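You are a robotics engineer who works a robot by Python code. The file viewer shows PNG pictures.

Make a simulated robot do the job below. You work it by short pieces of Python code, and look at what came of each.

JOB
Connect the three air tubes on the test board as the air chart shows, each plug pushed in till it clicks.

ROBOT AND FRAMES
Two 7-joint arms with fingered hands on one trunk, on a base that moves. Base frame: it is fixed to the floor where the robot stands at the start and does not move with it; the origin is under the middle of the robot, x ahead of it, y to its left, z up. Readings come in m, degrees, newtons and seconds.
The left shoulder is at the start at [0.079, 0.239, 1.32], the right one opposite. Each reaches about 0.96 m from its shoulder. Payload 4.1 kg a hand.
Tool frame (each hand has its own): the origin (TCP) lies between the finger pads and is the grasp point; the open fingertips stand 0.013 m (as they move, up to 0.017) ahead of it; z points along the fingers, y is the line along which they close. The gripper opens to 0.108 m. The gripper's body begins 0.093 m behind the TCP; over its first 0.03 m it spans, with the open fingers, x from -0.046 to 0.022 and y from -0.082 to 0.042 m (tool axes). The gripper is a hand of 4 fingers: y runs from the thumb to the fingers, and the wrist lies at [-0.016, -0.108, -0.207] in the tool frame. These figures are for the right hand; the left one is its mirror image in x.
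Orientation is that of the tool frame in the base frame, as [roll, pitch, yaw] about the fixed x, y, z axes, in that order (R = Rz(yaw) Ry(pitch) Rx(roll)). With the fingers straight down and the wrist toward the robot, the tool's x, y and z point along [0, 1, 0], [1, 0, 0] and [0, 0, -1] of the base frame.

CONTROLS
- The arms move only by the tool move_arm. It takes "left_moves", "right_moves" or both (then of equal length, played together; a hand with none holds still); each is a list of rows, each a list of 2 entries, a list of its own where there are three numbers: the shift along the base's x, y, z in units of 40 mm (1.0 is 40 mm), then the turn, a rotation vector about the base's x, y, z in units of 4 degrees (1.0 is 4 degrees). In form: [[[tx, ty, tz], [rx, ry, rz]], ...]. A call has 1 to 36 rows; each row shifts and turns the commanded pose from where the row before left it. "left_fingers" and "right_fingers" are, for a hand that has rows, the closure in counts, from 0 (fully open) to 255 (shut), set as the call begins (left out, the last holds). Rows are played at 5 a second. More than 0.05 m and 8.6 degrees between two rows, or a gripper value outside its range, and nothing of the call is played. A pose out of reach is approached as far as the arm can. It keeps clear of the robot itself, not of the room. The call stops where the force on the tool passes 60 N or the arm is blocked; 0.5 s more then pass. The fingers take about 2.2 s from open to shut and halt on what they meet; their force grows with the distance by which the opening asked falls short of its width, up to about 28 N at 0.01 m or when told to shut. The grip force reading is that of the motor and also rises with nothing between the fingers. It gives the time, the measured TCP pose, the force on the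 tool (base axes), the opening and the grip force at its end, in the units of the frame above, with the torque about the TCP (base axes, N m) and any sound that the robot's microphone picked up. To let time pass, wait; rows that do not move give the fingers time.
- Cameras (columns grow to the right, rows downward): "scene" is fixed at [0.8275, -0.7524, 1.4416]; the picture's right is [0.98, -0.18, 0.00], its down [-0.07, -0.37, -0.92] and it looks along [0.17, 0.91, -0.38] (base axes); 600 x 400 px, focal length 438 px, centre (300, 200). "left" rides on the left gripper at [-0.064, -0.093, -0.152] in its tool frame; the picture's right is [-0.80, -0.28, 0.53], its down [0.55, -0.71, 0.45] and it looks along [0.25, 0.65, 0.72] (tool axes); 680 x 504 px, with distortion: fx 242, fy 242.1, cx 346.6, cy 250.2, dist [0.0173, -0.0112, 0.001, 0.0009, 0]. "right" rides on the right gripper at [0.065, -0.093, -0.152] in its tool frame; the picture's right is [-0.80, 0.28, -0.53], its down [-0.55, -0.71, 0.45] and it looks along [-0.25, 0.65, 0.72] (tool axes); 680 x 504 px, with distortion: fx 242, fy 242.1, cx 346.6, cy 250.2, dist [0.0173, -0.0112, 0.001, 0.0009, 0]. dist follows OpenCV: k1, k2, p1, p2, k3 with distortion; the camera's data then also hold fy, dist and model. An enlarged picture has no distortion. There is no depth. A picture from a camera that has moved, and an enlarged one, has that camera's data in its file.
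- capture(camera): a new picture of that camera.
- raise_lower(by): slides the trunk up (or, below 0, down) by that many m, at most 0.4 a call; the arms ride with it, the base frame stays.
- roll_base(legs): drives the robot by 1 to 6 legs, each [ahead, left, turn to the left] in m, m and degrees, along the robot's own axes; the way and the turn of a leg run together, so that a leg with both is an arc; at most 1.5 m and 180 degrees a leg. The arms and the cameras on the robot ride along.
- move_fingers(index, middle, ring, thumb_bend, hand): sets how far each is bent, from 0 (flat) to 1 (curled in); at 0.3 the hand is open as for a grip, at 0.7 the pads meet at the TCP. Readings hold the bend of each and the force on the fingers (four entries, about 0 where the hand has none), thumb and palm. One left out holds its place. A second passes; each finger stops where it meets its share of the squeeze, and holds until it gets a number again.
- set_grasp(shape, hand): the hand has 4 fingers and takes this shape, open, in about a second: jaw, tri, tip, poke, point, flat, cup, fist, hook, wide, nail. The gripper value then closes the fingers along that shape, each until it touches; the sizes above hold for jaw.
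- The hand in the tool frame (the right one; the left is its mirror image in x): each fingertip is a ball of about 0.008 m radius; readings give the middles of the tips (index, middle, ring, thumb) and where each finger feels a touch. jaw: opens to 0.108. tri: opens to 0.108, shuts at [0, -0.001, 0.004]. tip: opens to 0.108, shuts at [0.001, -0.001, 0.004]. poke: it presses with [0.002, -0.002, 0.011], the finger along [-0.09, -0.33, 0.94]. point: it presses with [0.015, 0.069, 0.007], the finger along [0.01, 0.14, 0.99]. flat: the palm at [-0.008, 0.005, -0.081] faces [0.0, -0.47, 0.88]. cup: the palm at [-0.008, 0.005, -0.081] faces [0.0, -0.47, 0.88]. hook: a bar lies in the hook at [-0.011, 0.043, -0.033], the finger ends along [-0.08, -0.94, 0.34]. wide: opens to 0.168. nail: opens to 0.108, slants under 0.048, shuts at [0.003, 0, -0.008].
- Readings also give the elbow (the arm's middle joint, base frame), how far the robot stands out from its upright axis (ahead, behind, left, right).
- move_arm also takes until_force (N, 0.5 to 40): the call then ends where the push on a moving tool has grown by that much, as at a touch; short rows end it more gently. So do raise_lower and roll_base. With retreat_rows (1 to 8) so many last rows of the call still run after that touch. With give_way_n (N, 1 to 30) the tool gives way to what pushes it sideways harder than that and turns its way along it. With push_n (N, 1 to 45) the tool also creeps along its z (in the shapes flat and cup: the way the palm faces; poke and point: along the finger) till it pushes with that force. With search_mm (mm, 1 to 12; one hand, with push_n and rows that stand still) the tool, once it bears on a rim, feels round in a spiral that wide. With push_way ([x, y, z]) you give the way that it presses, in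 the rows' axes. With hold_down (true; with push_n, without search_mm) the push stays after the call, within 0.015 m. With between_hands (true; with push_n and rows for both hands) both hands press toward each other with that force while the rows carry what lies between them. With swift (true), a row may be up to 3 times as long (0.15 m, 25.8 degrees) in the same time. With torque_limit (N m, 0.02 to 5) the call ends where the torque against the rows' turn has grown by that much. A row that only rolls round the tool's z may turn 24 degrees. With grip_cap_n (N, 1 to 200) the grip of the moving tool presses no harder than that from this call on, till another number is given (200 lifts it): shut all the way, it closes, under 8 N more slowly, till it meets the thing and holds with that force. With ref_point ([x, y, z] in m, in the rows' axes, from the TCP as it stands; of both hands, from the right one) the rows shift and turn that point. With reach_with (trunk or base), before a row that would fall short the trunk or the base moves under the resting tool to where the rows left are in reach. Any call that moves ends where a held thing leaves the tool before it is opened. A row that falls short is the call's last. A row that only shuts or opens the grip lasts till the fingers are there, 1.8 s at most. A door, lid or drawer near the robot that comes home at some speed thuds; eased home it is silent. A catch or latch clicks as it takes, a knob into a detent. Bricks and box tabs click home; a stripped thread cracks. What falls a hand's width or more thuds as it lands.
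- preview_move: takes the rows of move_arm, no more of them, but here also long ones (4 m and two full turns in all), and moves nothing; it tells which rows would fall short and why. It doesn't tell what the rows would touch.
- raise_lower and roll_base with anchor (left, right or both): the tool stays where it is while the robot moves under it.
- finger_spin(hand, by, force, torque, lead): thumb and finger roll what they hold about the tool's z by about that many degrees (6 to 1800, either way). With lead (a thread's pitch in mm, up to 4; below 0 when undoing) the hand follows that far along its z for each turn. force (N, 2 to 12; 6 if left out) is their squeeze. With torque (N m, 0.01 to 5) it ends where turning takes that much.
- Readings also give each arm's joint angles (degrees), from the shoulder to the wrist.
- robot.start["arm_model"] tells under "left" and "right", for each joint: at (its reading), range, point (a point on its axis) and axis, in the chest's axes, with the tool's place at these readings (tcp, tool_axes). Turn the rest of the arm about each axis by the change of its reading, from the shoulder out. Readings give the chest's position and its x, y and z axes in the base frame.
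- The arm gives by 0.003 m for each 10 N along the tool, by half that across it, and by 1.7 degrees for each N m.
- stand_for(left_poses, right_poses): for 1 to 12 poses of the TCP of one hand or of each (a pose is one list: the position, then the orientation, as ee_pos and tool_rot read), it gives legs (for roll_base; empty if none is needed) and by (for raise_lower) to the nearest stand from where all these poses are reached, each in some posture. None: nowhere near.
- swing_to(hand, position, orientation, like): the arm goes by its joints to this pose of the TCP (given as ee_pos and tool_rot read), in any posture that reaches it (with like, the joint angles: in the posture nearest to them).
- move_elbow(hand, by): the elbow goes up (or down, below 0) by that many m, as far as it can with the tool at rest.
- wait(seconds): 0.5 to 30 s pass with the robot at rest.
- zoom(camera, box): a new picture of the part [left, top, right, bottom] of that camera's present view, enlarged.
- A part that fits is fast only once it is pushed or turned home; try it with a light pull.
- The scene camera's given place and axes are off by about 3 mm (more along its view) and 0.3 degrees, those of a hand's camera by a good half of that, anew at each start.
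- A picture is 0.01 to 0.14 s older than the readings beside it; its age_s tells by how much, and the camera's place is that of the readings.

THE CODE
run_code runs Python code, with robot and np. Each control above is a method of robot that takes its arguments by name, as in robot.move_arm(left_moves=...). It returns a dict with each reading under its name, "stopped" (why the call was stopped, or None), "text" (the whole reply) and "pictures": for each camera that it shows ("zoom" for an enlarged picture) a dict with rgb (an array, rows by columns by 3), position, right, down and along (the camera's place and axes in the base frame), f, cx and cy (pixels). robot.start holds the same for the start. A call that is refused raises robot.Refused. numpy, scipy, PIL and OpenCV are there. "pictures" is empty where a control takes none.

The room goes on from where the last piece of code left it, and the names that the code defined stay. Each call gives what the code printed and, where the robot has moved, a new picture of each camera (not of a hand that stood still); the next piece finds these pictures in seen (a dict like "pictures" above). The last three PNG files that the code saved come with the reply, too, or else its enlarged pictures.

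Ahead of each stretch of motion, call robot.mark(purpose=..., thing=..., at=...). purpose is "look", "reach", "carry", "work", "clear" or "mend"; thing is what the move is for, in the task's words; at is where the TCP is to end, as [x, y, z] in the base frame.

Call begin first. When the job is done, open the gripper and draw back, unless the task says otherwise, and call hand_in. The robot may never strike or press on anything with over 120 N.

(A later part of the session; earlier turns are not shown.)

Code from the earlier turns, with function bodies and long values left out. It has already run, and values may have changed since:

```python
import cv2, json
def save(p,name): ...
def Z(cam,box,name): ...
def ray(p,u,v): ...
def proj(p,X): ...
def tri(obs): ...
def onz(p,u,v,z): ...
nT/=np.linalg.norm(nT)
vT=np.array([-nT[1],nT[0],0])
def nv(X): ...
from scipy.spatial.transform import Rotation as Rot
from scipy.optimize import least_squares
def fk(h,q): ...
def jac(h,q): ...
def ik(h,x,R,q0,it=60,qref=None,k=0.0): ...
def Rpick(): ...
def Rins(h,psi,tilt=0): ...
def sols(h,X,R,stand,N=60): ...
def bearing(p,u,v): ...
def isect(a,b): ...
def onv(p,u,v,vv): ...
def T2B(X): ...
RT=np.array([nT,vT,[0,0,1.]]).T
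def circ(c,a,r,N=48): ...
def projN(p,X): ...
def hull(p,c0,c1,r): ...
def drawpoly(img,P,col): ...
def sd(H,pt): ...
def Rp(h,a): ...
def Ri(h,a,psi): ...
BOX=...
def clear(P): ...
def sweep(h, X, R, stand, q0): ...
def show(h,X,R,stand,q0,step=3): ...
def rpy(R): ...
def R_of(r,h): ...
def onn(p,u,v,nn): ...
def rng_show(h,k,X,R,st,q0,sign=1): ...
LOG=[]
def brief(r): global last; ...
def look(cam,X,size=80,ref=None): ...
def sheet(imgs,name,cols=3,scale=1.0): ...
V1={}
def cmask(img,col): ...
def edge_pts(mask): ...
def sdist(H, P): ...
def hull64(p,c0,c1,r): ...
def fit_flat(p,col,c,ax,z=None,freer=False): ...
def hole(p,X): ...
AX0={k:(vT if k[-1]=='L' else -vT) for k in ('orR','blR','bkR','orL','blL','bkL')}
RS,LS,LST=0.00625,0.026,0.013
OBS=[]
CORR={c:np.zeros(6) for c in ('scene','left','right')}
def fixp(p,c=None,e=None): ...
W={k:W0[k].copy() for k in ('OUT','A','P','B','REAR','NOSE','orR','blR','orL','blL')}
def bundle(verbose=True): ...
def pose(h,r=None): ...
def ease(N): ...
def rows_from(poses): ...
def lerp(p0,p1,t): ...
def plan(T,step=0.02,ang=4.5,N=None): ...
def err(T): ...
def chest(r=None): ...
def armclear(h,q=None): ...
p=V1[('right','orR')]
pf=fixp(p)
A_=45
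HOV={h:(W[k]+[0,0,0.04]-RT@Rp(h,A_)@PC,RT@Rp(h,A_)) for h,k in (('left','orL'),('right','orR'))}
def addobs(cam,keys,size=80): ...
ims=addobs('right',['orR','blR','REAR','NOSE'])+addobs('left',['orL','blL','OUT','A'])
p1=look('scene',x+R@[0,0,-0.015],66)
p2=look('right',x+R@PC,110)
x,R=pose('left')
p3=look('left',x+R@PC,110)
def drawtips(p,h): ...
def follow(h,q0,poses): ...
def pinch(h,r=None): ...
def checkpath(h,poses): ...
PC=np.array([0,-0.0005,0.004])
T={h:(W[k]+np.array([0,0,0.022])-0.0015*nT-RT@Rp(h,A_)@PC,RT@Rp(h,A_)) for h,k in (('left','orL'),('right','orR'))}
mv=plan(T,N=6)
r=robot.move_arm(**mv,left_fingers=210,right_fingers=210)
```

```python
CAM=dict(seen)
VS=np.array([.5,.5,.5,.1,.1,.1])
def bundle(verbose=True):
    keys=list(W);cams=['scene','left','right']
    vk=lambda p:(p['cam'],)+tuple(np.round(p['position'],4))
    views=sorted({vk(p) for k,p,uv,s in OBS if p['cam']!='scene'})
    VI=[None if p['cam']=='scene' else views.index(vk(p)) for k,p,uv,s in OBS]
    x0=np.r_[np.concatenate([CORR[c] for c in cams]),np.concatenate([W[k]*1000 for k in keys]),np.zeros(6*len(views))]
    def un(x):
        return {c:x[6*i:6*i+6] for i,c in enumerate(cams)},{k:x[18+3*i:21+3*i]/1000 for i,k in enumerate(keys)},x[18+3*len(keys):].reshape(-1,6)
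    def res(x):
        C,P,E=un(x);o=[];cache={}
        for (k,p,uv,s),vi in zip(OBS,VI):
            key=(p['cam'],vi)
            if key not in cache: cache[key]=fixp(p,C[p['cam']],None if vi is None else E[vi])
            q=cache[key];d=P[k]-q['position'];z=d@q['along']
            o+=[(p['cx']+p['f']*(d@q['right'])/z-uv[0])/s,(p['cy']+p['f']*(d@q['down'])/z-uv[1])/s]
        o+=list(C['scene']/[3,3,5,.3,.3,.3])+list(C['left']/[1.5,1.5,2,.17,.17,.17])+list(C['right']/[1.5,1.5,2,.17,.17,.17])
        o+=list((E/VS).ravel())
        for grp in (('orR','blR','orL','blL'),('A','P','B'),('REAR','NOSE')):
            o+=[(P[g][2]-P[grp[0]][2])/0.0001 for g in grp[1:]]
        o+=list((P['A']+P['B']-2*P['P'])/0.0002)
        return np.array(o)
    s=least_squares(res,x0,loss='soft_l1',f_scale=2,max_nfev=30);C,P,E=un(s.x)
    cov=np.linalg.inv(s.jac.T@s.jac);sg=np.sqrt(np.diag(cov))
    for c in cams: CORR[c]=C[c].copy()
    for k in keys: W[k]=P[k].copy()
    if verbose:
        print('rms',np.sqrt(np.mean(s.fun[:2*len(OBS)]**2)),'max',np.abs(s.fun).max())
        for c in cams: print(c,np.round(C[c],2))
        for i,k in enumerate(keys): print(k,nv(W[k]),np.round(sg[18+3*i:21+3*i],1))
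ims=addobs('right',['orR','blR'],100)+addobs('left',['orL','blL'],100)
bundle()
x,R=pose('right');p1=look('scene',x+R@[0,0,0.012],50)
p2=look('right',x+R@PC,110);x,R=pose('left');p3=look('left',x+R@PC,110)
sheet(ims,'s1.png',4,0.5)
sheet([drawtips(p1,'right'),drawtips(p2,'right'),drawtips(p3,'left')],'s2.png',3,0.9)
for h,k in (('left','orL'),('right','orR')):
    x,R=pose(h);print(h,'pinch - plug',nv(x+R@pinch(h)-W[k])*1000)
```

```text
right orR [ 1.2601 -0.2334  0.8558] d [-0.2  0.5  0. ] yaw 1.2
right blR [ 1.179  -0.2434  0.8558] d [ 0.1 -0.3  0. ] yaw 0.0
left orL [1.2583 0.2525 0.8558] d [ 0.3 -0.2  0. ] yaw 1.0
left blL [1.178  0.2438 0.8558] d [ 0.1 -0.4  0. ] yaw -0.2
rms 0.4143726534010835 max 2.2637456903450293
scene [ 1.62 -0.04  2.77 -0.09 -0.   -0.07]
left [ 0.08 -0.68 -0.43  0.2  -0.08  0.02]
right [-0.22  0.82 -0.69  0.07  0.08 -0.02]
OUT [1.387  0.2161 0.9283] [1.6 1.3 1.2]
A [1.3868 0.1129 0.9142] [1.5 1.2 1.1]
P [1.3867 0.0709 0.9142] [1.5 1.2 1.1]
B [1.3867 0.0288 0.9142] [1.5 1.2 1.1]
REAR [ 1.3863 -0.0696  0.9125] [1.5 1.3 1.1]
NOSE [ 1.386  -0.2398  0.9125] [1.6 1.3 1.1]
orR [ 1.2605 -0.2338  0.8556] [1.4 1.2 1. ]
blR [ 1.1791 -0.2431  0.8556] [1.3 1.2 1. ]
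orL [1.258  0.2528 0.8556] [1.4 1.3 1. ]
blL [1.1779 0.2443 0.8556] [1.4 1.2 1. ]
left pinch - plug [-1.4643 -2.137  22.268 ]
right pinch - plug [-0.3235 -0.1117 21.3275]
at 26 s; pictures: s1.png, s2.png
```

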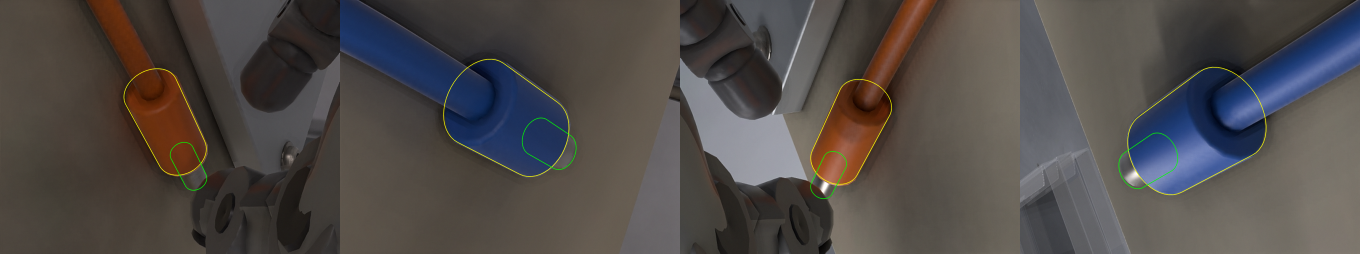

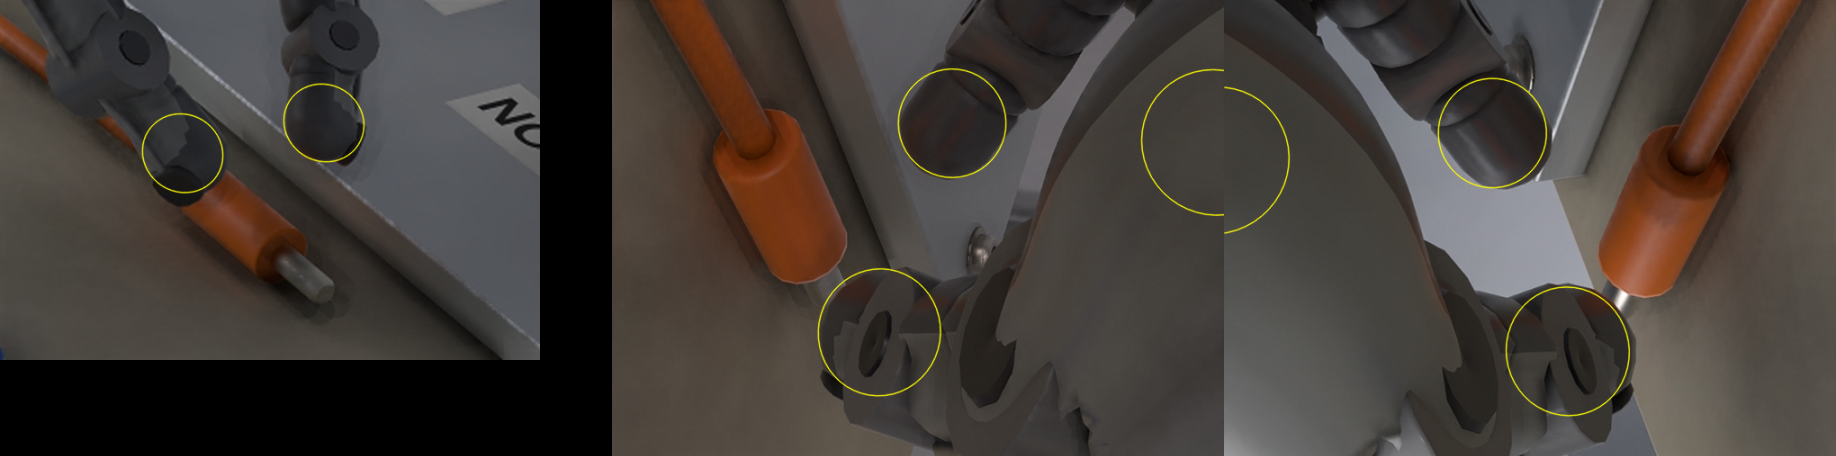

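```python
ZT=W['orR'][2]-RS
T={}
for h,k,dn in (('left','orL',-0.001),('right','orR',-0.0018)):
    R=RT@Rp(h,A_);tgt=W[k]+dn*nT;tgt[2]=ZT+0.0065
    T[h]=(tgt-R@pinch(h),R)
# sideways correction first, while sinking; then straight down
mv={}
for h in T:
    x0,R0_=pose(h);x1,R1_=T[h];ps=[(x0,R0_)]
    for fxy,fz in ((0.6,0.2),(1,0.45),(1,0.65),(1,0.8),(1,0.9),(1,1.0)):
        ps.append((np.r_[x0[:2]+fxy*(x1-x0)[:2],x0[2]+fz*(x1-x0)[2]],lerp((x0,R0_),(x1,R1_),fxy)[1]))
    mv[h+'_moves']=rows_from(ps)
r=robot.move_arm(**mv,until_force=4);brief(r);err(T)
for h,k in (('left','orL'),('right','orR')):
    x,R=pose(h);print(h,'pinch - plug',nv(x+R@pinch(h)-W[k])*1000)
def pinchviews(name='s2.png',extra=()):
    global CAM
    CAM={c:robot.capture(camera=c)['pictures'][c] for c in ('scene','left','right')}
    x,R=pose('right');p1=look('scene',x+R@PC,55);p2=look('right',x+R@PC,110);x,R=pose('left');p3=look('left',x+R@PC,110)
    sheet([p1['rgb'],p2['rgb'],p3['rgb']],name,3,0.9);return p1,p2,p3
pv=pinchviews()
```

```text
t 27.9 stopped: stopped in row 6 (left hand): the force on the tool changed by as much as was asked; the commanded pose now lies on the row's line, as far along as the tool got | base [0.5742, 0.1381, 11.4] chest z 1.3167
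  left nv [1.257  0.2497 0.8608] q [29.3, 13.7, -43.8, 77.7, -25.9, -88.3, 31.2] elb [0.874 0.315 1.   ]
     F [0.0, 0.0, 1.3] T [0.01, -0.02, 0.01] w 0.0191 gf 0.0 ff [0.8, 0.1, 0.0, 0.0, 0.0, 0.1] tips [-0.0001, 0.0176, 0.0037] [-0.0001, -0.0182, 0.003]
  right nv [ 1.2582 -0.232   0.8617] q [75.0, 33.0, -103.2, 78.8, -146.6, 82.3, -111.7] elb [ 1.042 -0.313  1.255]
     F [-0.6, -0.8, 0.8] T [-0.02, -0.01, 0.02] w 0.0202 gf 0.0 ff [1.6, 0.1, 0.1, 0.0, 0.0, 0.0] tips [0.0005, 0.0157, 0.0044] [0.0001, -0.0179, 0.0028]
  + left_touch : [[-0.0032, 0.0188, 0.0145], None, None, None]
  + right_touch : [[0.0047, 0.0238, 0.0028], None, None, None]
  + left joints allow a turn about the tool's z of : [130.0, -80.0]
  + right joints allow a turn about the tool's z of : [90.0, -50.0]
  + stopped in row 6 (left hand) : the force on the tool changed by as much as was asked; the commanded pose now lies on the row's line, as far along as the tool got
  err left [-0.3 -0.7  2.5] mm [ 0.   -0.07 -0.01] deg
  err right [-0.7 -0.5  3.4] mm [-0.2   0.07 -0.01] deg
left pinch - plug [-1.2876 -0.7445  2.7677]
right pinch - plug [-3.3511 -0.5051  3.3634]
at 28 s; pictures: scene, right, left, s2.png
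```

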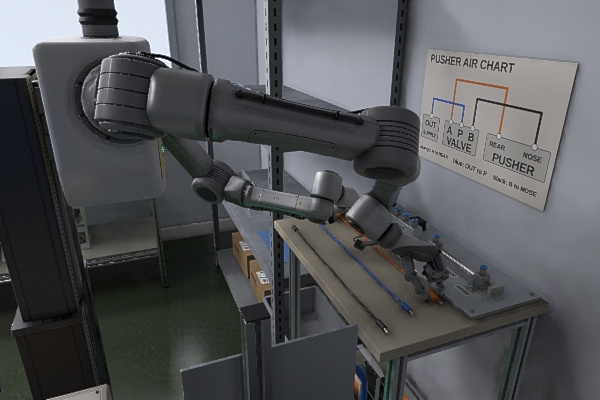

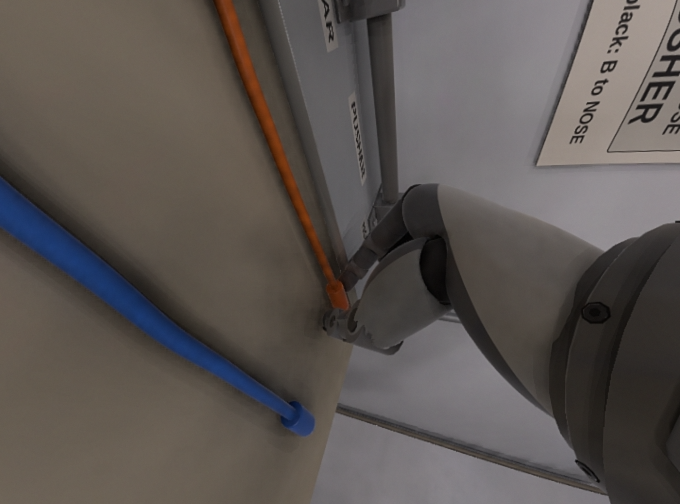

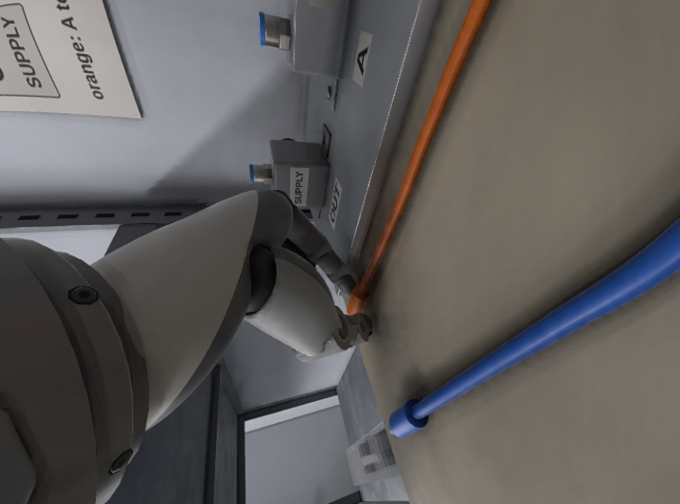

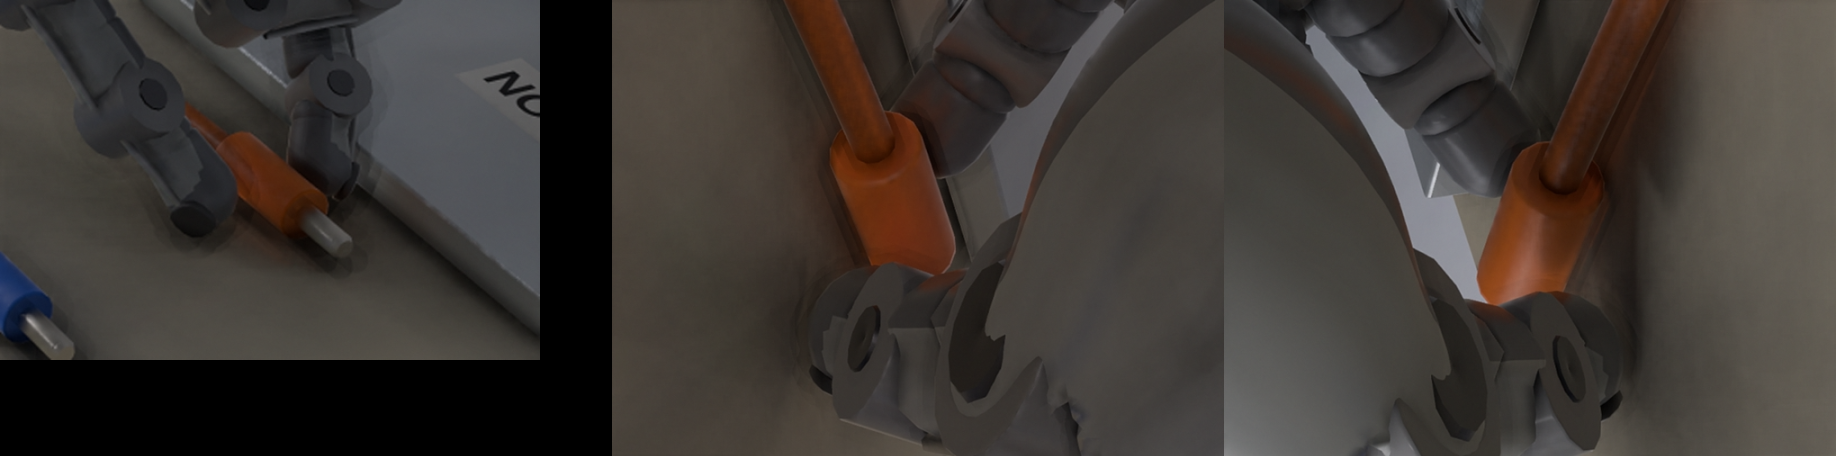

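```python
z3_=[0,0,0]
def sh(d): return [[float(v) for v in np.array(d)/0.04],[0,0,0]]
mv={'left_moves':[sh([0,0,-0.0008])]+[sh(z3_)]*5,'right_moves':[sh([0,0,-0.0008]),sh(np.array([0,0,-0.0007])+0.0008*nT)]+[sh(z3_)]*4}
r=robot.move_arm(**mv,left_fingers=255,right_fingers=255,grip_cap_n=14);brief(r)
for h,k in (('left','orL'),('right','orR')):
    x,R=pose(h);print(h,'pinch - plug',nv(x+R@pinch(h)-W[k])*1000)
pv=pinchviews()
```

```text
t 30.0 stopped: None | base [0.5742, 0.1381, 11.4] chest z 1.3169
  left nv [1.257  0.2509 0.862 ] q [29.4, 13.7, -43.8, 77.6, -25.9, -88.3, 31.2] elb [0.874 0.315 1.   ]
     F [-0.5, 0.1, 3.9] T [-0.01, 0.03, 0.0] w 0.0068 gf 14.1 ff [13.6, 0.0, 0.0, 0.1, 13.3, 0.0] tips [-0.0017, 0.0113, 0.0039] [-0.0006, -0.0127, 0.0027]
  right nv [ 1.2576 -0.2305  0.8622] q [75.0, 32.9, -103.2, 78.3, -146.7, 82.3, -111.9] elb [ 1.042 -0.307  1.255]
     F [0.3, -0.6, 5.3] T [0.0, -0.04, 0.01] w 0.0096 gf 14.1 ff [13.8, 0.1, 0.0, 0.0, 13.3, 0.1] tips [0.0016, 0.0102, 0.0038] [0.001, -0.0116, 0.0027]
  + left_mean force : [0.29, 0.54, 3.47]
  + left_touch : [[-0.0021, 0.0066, 0.0052], None, None, [-0.0016, -0.0054, 0.0039]]
  + right_mean force : [0.81, -2.91, 7.92]
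  + right_touch : [[0.0022, 0.0067, 0.0066], None, None, [0.0023, -0.0074, 0.0041]]
  + left joints allow a turn about the tool's z of : [130.0, -80.0]
  + right joints allow a turn about the tool's z of : [80.0, -50.0]
left pinch - plug [-1.6492 -0.3063  3.2601]
right pinch - plug [-3.575   1.8862  3.404 ]
at 30 s; pictures: scene, right, left, s2.png
```

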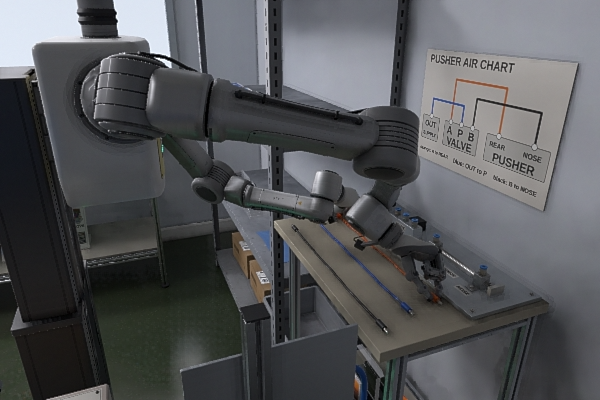

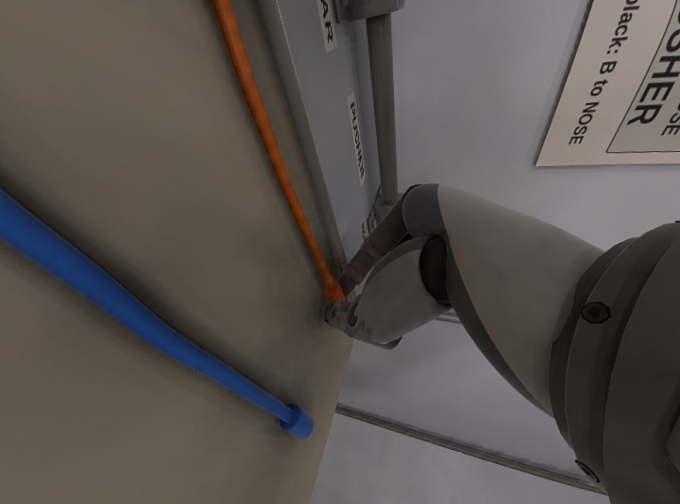

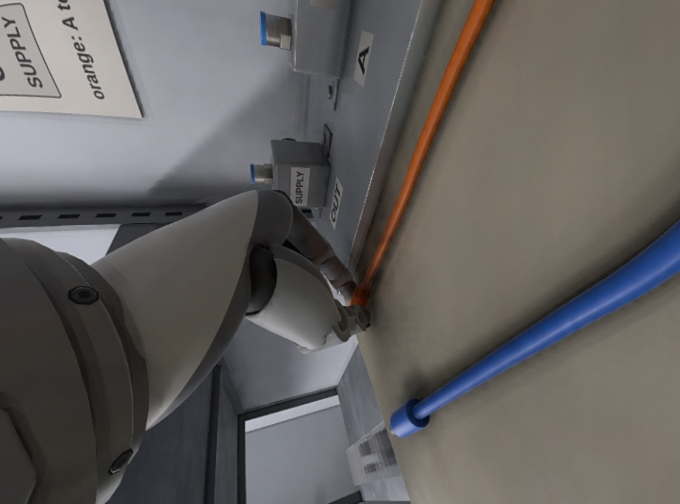

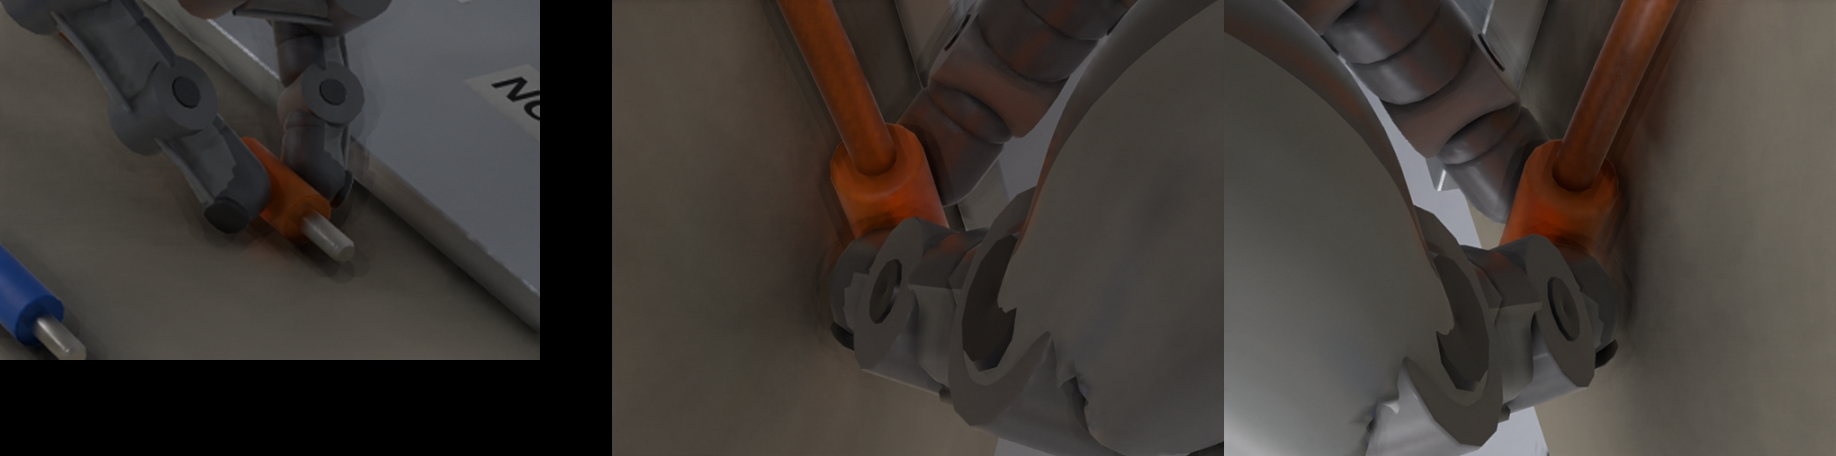

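```python
robot.mark(purpose='carry',thing='orange tube',at=[float(x) for x in W['REAR']+[0,0,0.05]])
mv={}
for h,s in (('left',1),('right',-1)):
    x0,R0_=pose(h)
    mv[h+'_moves']=rows_from([(x0+np.array([0,0,dz])-s*dv*vT,R0_) for dz,dv in ((0,0),(0.003,0),(0.009,0.001),(0.018,0.003),(0.029,0.006),(0.038,0.009),(0.043,0.011))])
r=robot.move_arm(**mv);brief(r)
pv=pinchviews()
```

```text
t 31.7 stopped: None | base [0.5742, 0.1381, 11.4] chest z 1.3181
  left nv [1.2571 0.2395 0.9035] q [30.8, 13.1, -42.3, 82.8, -25.6, -93.6, 27.0] elb [0.885 0.311 1.005]
     F [-0.1, 0.3, -0.3] T [0.01, 0.0, -0.06] w 0.0054 gf 6.4 ff [5.7, 0.0, 0.0, 0.0, 6.0, 0.0] tips [-0.0017, 0.0113, 0.0039] [-0.0008, -0.0122, 0.0029]
  right nv [ 1.2587 -0.2202  0.9024] q [78.9, 34.8, -102.5, 83.0, -143.6, 85.1, -112.6] elb [ 1.05  -0.311  1.286]
     F [0.2, -1.0, -0.5] T [-0.02, -0.04, -0.01] w 0.0078 gf 6.6 ff [5.2, 0.0, 0.0, 0.1, 5.4, 0.1] tips [0.0016, 0.0102, 0.0038] [0.0003, -0.013, 0.004]
  + left_touch : [[-0.0018, 0.0064, 0.0056], None, None, [-0.0024, -0.0073, 0.0051]]
  + right_touch : [[0.0021, 0.0058, 0.0059], None, None, [0.0019, -0.0046, 0.0048]]
  + left joints allow a turn about the tool's z of : [140.0, -90.0]
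  + right joints allow a turn about the tool's z of : [100.0, -50.0]
at 32 s; pictures: scene, right, left, s2.png
```

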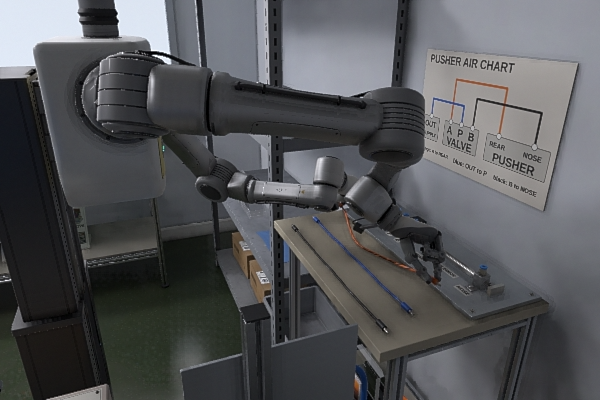

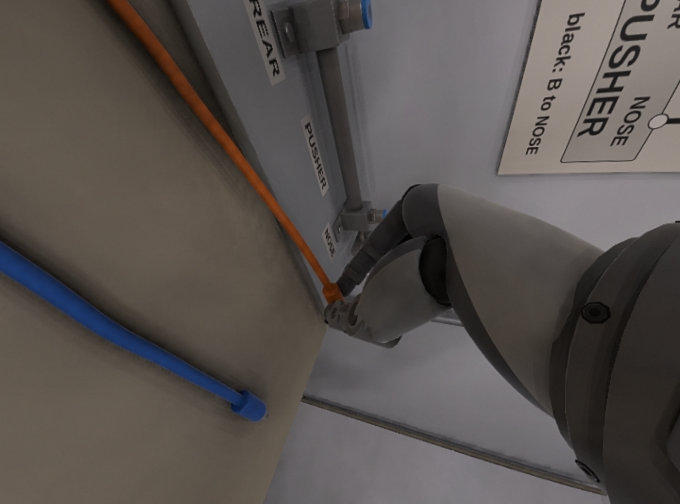

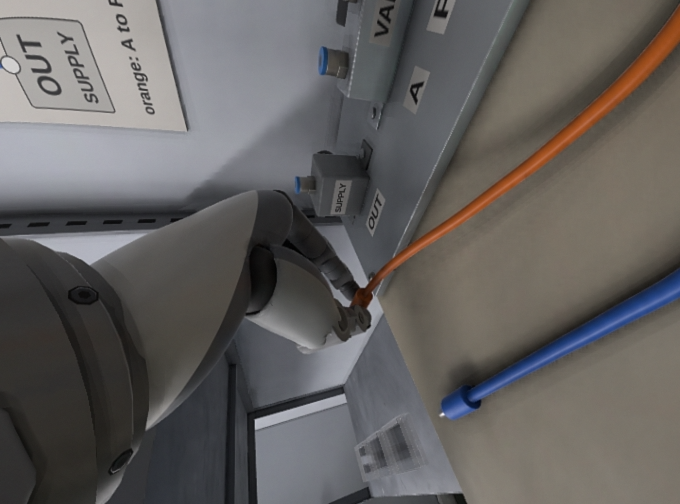

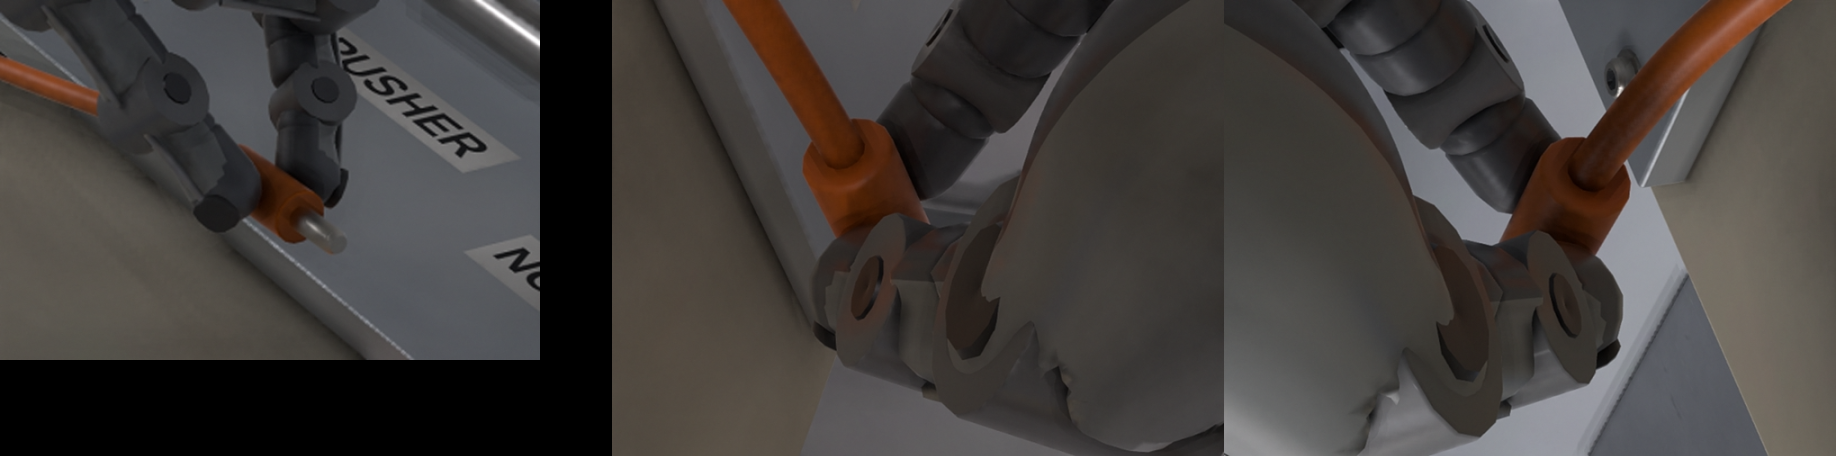

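```python
def axis_of(a0,u,w):
    e1=np.cross(a0,[0.3,0.5,0.81]);e1/=np.linalg.norm(e1);e2=np.cross(a0,e1)
    a=a0+u*e1+w*e2;return a/np.linalg.norm(a)
def fit_held(views,col,C0,a0,marks=(),gates=(1.5,0.8,0.5,0.35),prior=(3.0,20.0),pts_override=None):
    # views: corrected pictures; marks: (picture, distance along the axis, u, v, sigma px)
    Ps=[edge_pts(cmask(p['rgb'],col)) for p in views] if pts_override is None else pts_override
    pxs=[p['f']/((C0-p['position'])@p['along'])/1000 for p in views]
    def un(x): return C0+x[:3]/1000,axis_of(a0,x[3]/57.3,x[4]/57.3)
    def Hs(x):
        C,a=un(x);return [hull64(p,C-a*LS/2,C+a*LS/2,RS) for p in views]
    def mres(x):
        C,a=un(x);o=[]
        for p,s,u,v,sg in marks: o+=list((projN(p,(C+a*s)[None])[0]-[u,v])/sg)
        return np.r_[o,x[:3]/prior[0],x[3:]/prior[1]]
    x=np.zeros(5)
    if marks: x=least_squares(mres,x).x
    for g in gates:
        Q=[P[np.abs(sdist(H,P))<g*px] if len(P) else P for H,P,px in zip(Hs(x),Ps,pxs)]
        def res(x):
            return np.concatenate([sdist(H,q)/px/0.15/np.sqrt(2*px) for H,q,px in zip(Hs(x),Q,pxs) if len(q)]+[mres(x)])
        x=least_squares(res,x,loss='soft_l1',f_scale=0.5,diff_step=None).x
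    C,a=un(x);ims=[]
    for p,q in zip(views,Q):
        ims.append(drawplug(p,C,a,q))
    return C,a,ims
def drawplug(p,C,a,q=()):
    img=np.clip(p['rgb'].astype(float)*1.35,0,255).astype(np.uint8)
    for pt in q: img[min(int(pt[1]),img.shape[0]-1),min(int(pt[0]),img.shape[1]-1)]=(0,255,255)
    drawpoly(img,hull64(p,C-a*LS/2,C+a*LS/2,RS)-0.5,(255,255,0));drawpoly(img,hull64(p,C+a*LS/2,C+a*(LS/2+LST),0.003)-0.5,(0,255,0))
    drawpoly(img,projN(p,circ(C-a*LS/2,a,0.003))-0.5,(255,0,255));drawpoly(img,projN(p,circ(C-a*LS/2,a,RS))-0.5,(255,255,0))
    return img
def intool(h,C,a):
    x,R=pose(h);c=R.T@(C-x);d=R.T@a;s=1 if h=='right' else -1
    print(h,'plug in tool: centre',np.round(c*1000,1),'axis',np.round(d,3),'tilt',round(np.degrees(np.arctan2(d[2],-s*d[0])),1),'skew',round(np.degrees(np.arcsin(d[1])),1))
    return c,d
p1,p2,p3=[fixp(p) for p in pv]
x,R=pose('right');C0=x+R@[0.002,0,0.007]
C,a,i1=fit_held([p1,p2],'or',C0,-vT,marks=[(p1,0.026,334/0.9,243/0.9,2),(p2,-0.013,(843-612)/0.9,150/0.9,4)])
HELD={'right':intool('right',C,a)}
x,R=pose('left');C0=x+R@[-0.002,0,0.007]
C,a,i2=fit_held([p3],'or',C0,vT,marks=[(p3,-0.013,(1596-1224)/0.9,172/0.9,4)],prior=(1.5,20))
HELD['left']=intool('left',C,a)
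sheet(i1+i2,'s1.png',3,0.9)
zs=Z('scene',[290,190,470,310],'s3.png')
```

```text
right plug in tool: centre [4.3 0.2 7.4] axis [-0.816  0.013  0.578] tilt 35.3 skew 0.7
left plug in tool: centre [-4.9  4.1 10.1] axis [0.517 0.322 0.793] tilt 56.9 skew 18.8
at 32 s; pictures: s1.png, s3.png
```

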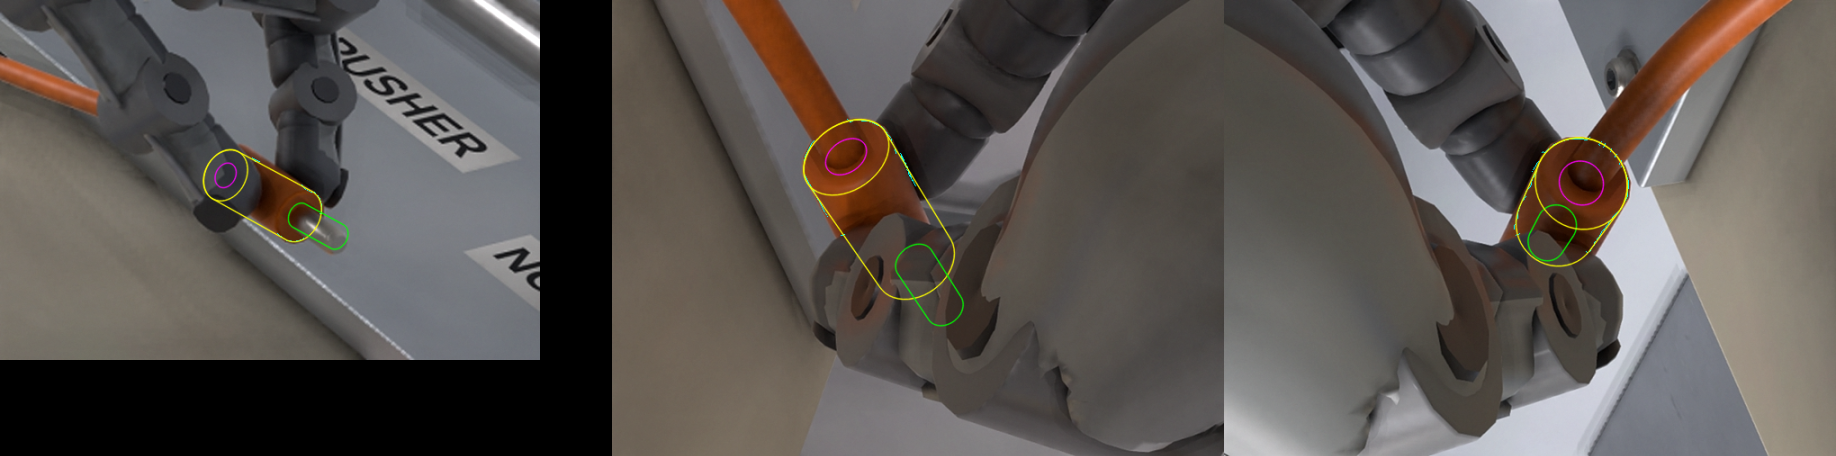

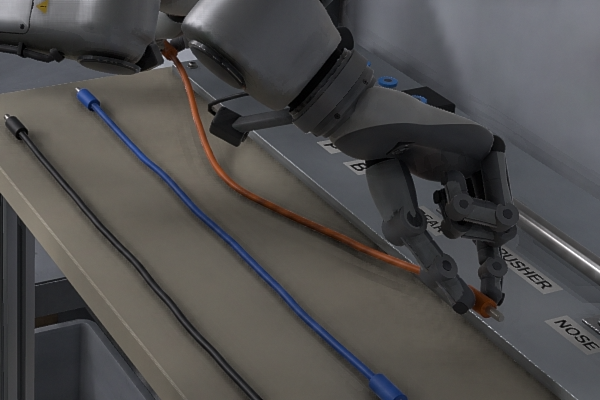

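```python
pv_old=pv
r=robot.wait(seconds=1.5);brief(r)
pv=pinchviews()
d=[np.clip(128+3*(a_['rgb'].astype(int)-b_['rgb'].astype(int)),0,255).astype(np.uint8) for a_,b_ in zip(pv,pv_old)]
sheet(d,'s1.png',3,0.9)
for a_,b_ in zip(pv,pv_old): print(a_['cx'],b_['cx'],a_['cy'],b_['cy'])
```

```text
t 33.5 stopped: None | base [0.5742, 0.1381, 11.4] chest z 1.3181
  left nv [1.2575 0.2396 0.9036] q [30.9, 13.1, -42.2, 82.7, -25.6, -93.5, 27.0] elb [0.885 0.311 1.005]
     F [-0.4, 1.1, 0.8] T [0.0, -0.01, 0.0] w 0.0054 gf 6.3 ff [5.8, 0.0, 0.0, 0.0, 6.0, 0.0] tips [-0.0017, 0.0113, 0.0039] [-0.0008, -0.0122, 0.0029]
  right nv [ 1.2589 -0.2202  0.9023] q [78.9, 34.8, -102.5, 83.0, -143.6, 85.1, -112.7] elb [ 1.05  -0.311  1.286]
     F [0.2, -1.0, -1.0] T [-0.02, -0.01, -0.01] w 0.0078 gf 5.8 ff [5.2, 0.0, 0.0, 0.0, 5.4, 0.0] tips [0.0016, 0.0102, 0.0038] [0.0003, -0.013, 0.004]
  + left_mean force : [-0.12, 0.66, 0.17]
  + left_touch : [[-0.002, 0.0059, 0.0058], None, None, [-0.0023, -0.0078, 0.0049]]
  + right_mean force : [0.01, -0.6, 0.04]
  + right_touch : [[0.0018, 0.0049, 0.0061], None, None, [0.0014, -0.0062, 0.005]]
-1156.4 -1156.4 -661.8 -661.8
362.4 362.4 -69.2 -69.2
294.4 288.3 -75.3 -78.3
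at 33 s; pictures: scene, s2.png, s1.png
```

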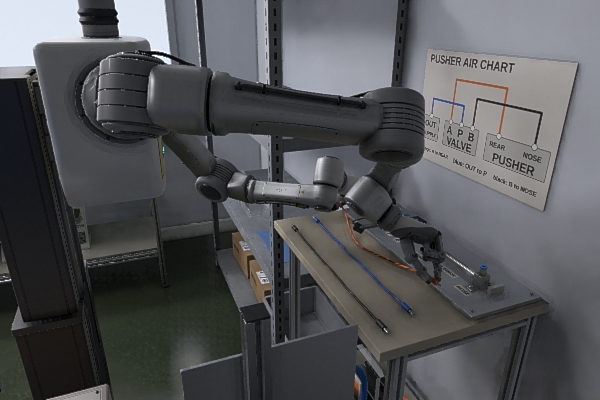

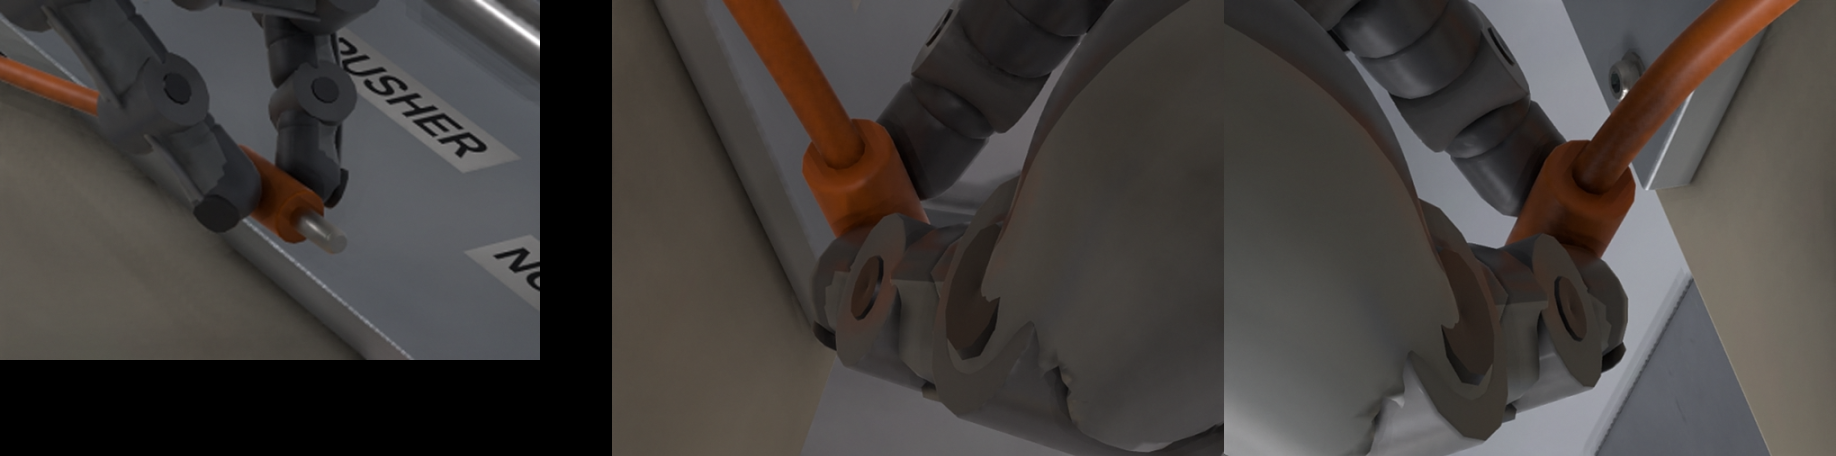

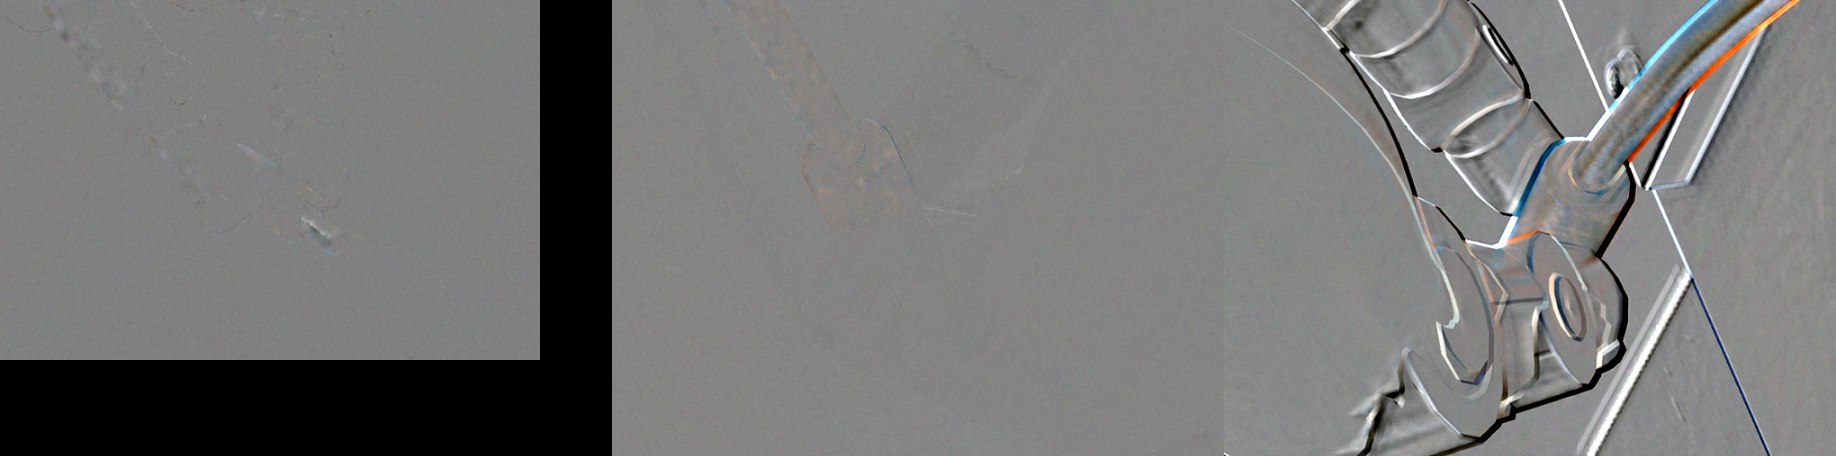

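```python
def fit_hand(h,views,col,marks=(),c0=None,tilt0=40,gates=(1.5,0.8,0.5,0.35),sig=(2.5,1.0,2.0,15,5),pts=None):
    # plug pose in the tool frame: centre (mm), tilt, skew; priors keep it between the fingertips
    x,R=pose(h);s=1 if h=='right' else -1
    c0=np.array([3.0*s,-0.3,7.0]) if c0 is None else np.array(c0,float)
    Ps=[edge_pts(cmask(p['rgb'],col)) for p in views] if pts is None else pts
    pxs=[p['f']/((x-p['position'])@p['along'])/1000 for p in views]
    x0=np.r_[c0,tilt0,0]
    def un(v):
        t,k=np.radians(v[3]),np.radians(v[4]);return x+R@v[:3]/1000,R@np.array([-s*np.cos(t)*np.cos(k),np.sin(k),np.sin(t)*np.cos(k)])
    def Hs(v):
        C,a=un(v);return [hull64(p,C-a*LS/2,C+a*LS/2,RS) for p in views]
    def mres(v):
        C,a=un(v);o=[]
        for p,d,u,w,sg in marks: o+=list((projN(p,(C+a*d)[None])[0]-[u,w])/sg)
        return np.r_[o,(v-x0)/np.array(sig)]
    v=x0.copy()
    if marks: v=least_squares(mres,v).x
    Q=[np.zeros((0,2))]*len(views)
    for g in gates:
        Q=[P[np.abs(sdist(H,P))<g*px] if len(P) else P for H,P,px in zip(Hs(v),Ps,pxs)]
        res=lambda v:np.concatenate([sdist(H,q)/px/0.15/np.sqrt(3*px) for H,q,px in zip(Hs(v),Q,pxs) if len(q)]+[mres(v)])
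        v=least_squares(res,v,loss='soft_l1',f_scale=1.0).x
    C,a=un(v);HELD[h]=intool(h,C,a)
    return C,a,[drawplug(p,C,a,q) for p,q in zip(views,Q)]
p1,p2,p3=[fixp(p) for p in pv]
x,R=pose('left');p4=fixp(look('scene',x+R@PC,40))
C,a,i2=fit_hand('left',[p3,p4],'or',marks=[(p3,-0.013,(1600-1224)/0.9,176/0.9,4)])
C,a,i1=fit_hand('right',[p2,p1],'or',marks=[(p1,0.026,334/0.9,243/0.9,2),(p2,-0.013,(843-612)/0.9,150/0.9,4)])
sheet(i2+i1,'s1.png',2,0.9)
```

```text
left plug in tool: centre [-5.9  2.2  7.8] axis [0.511 0.318 0.799] tilt 57.4 skew 18.5
right plug in tool: centre [4.3 0.  7.4] axis [-0.818  0.008  0.576] tilt 35.2 skew 0.5
at 33 s; pictures: s1.png
```

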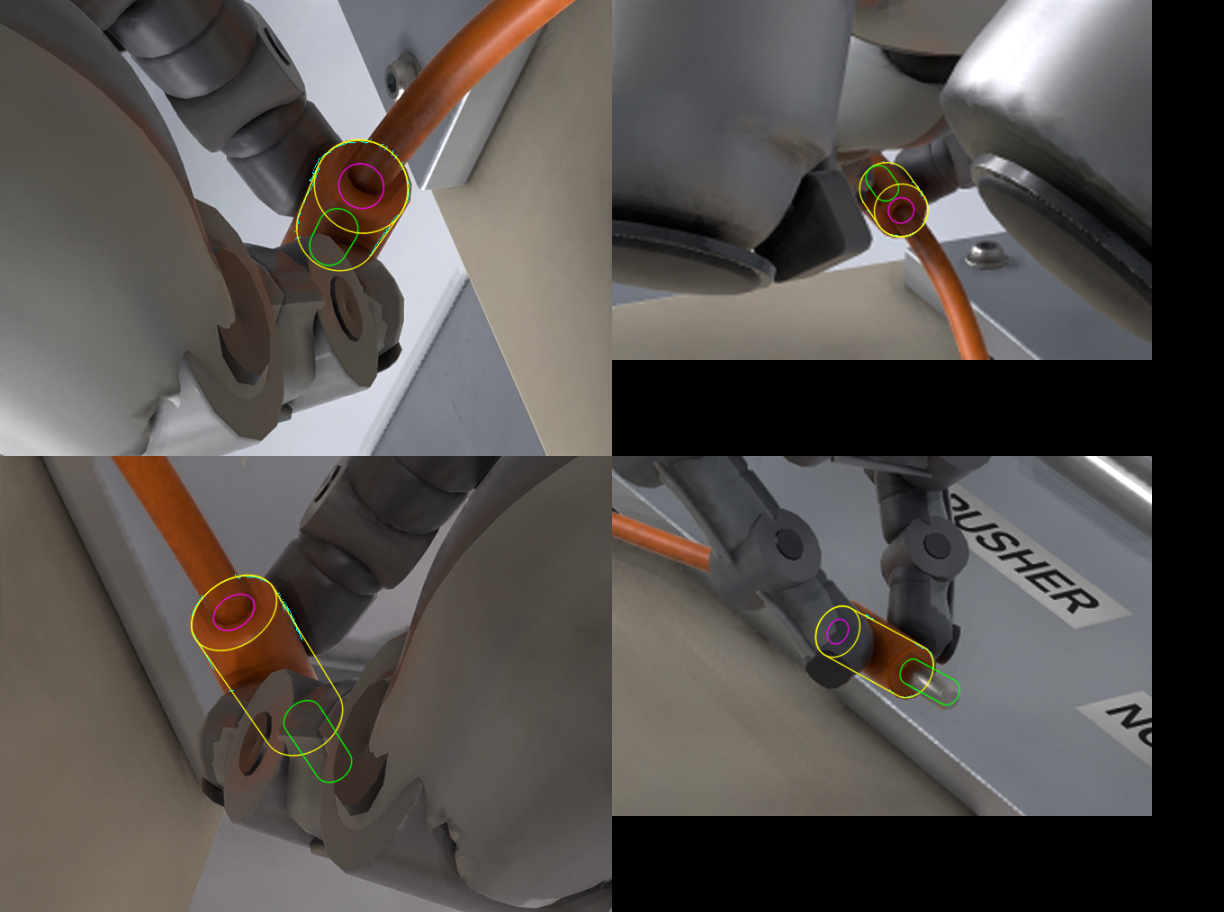

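```python
def chroma(img,col):
    f=cv2.GaussianBlur(img,(0,0),1.0).astype(float);R_,G_,B_=f[...,0],f[...,1],f[...,2];S=R_+G_+B_+1
    return (R_-B_)/S if col=='or' else (B_-R_)/S
ims=[]
for p in (p3,p2):
    c=chroma(p['rgb'],'or');ims.append(cv2.applyColorMap(np.clip(c*350,0,255).astype(np.uint8),cv2.COLORMAP_JET)[...,::-1])
    ims.append(np.clip(255*(p['rgb']/255.)**0.6,0,255).astype(np.uint8))
sheet(ims,'s1.png',2,1.0)
```

```text
at 33 s; pictures: s1.png
```

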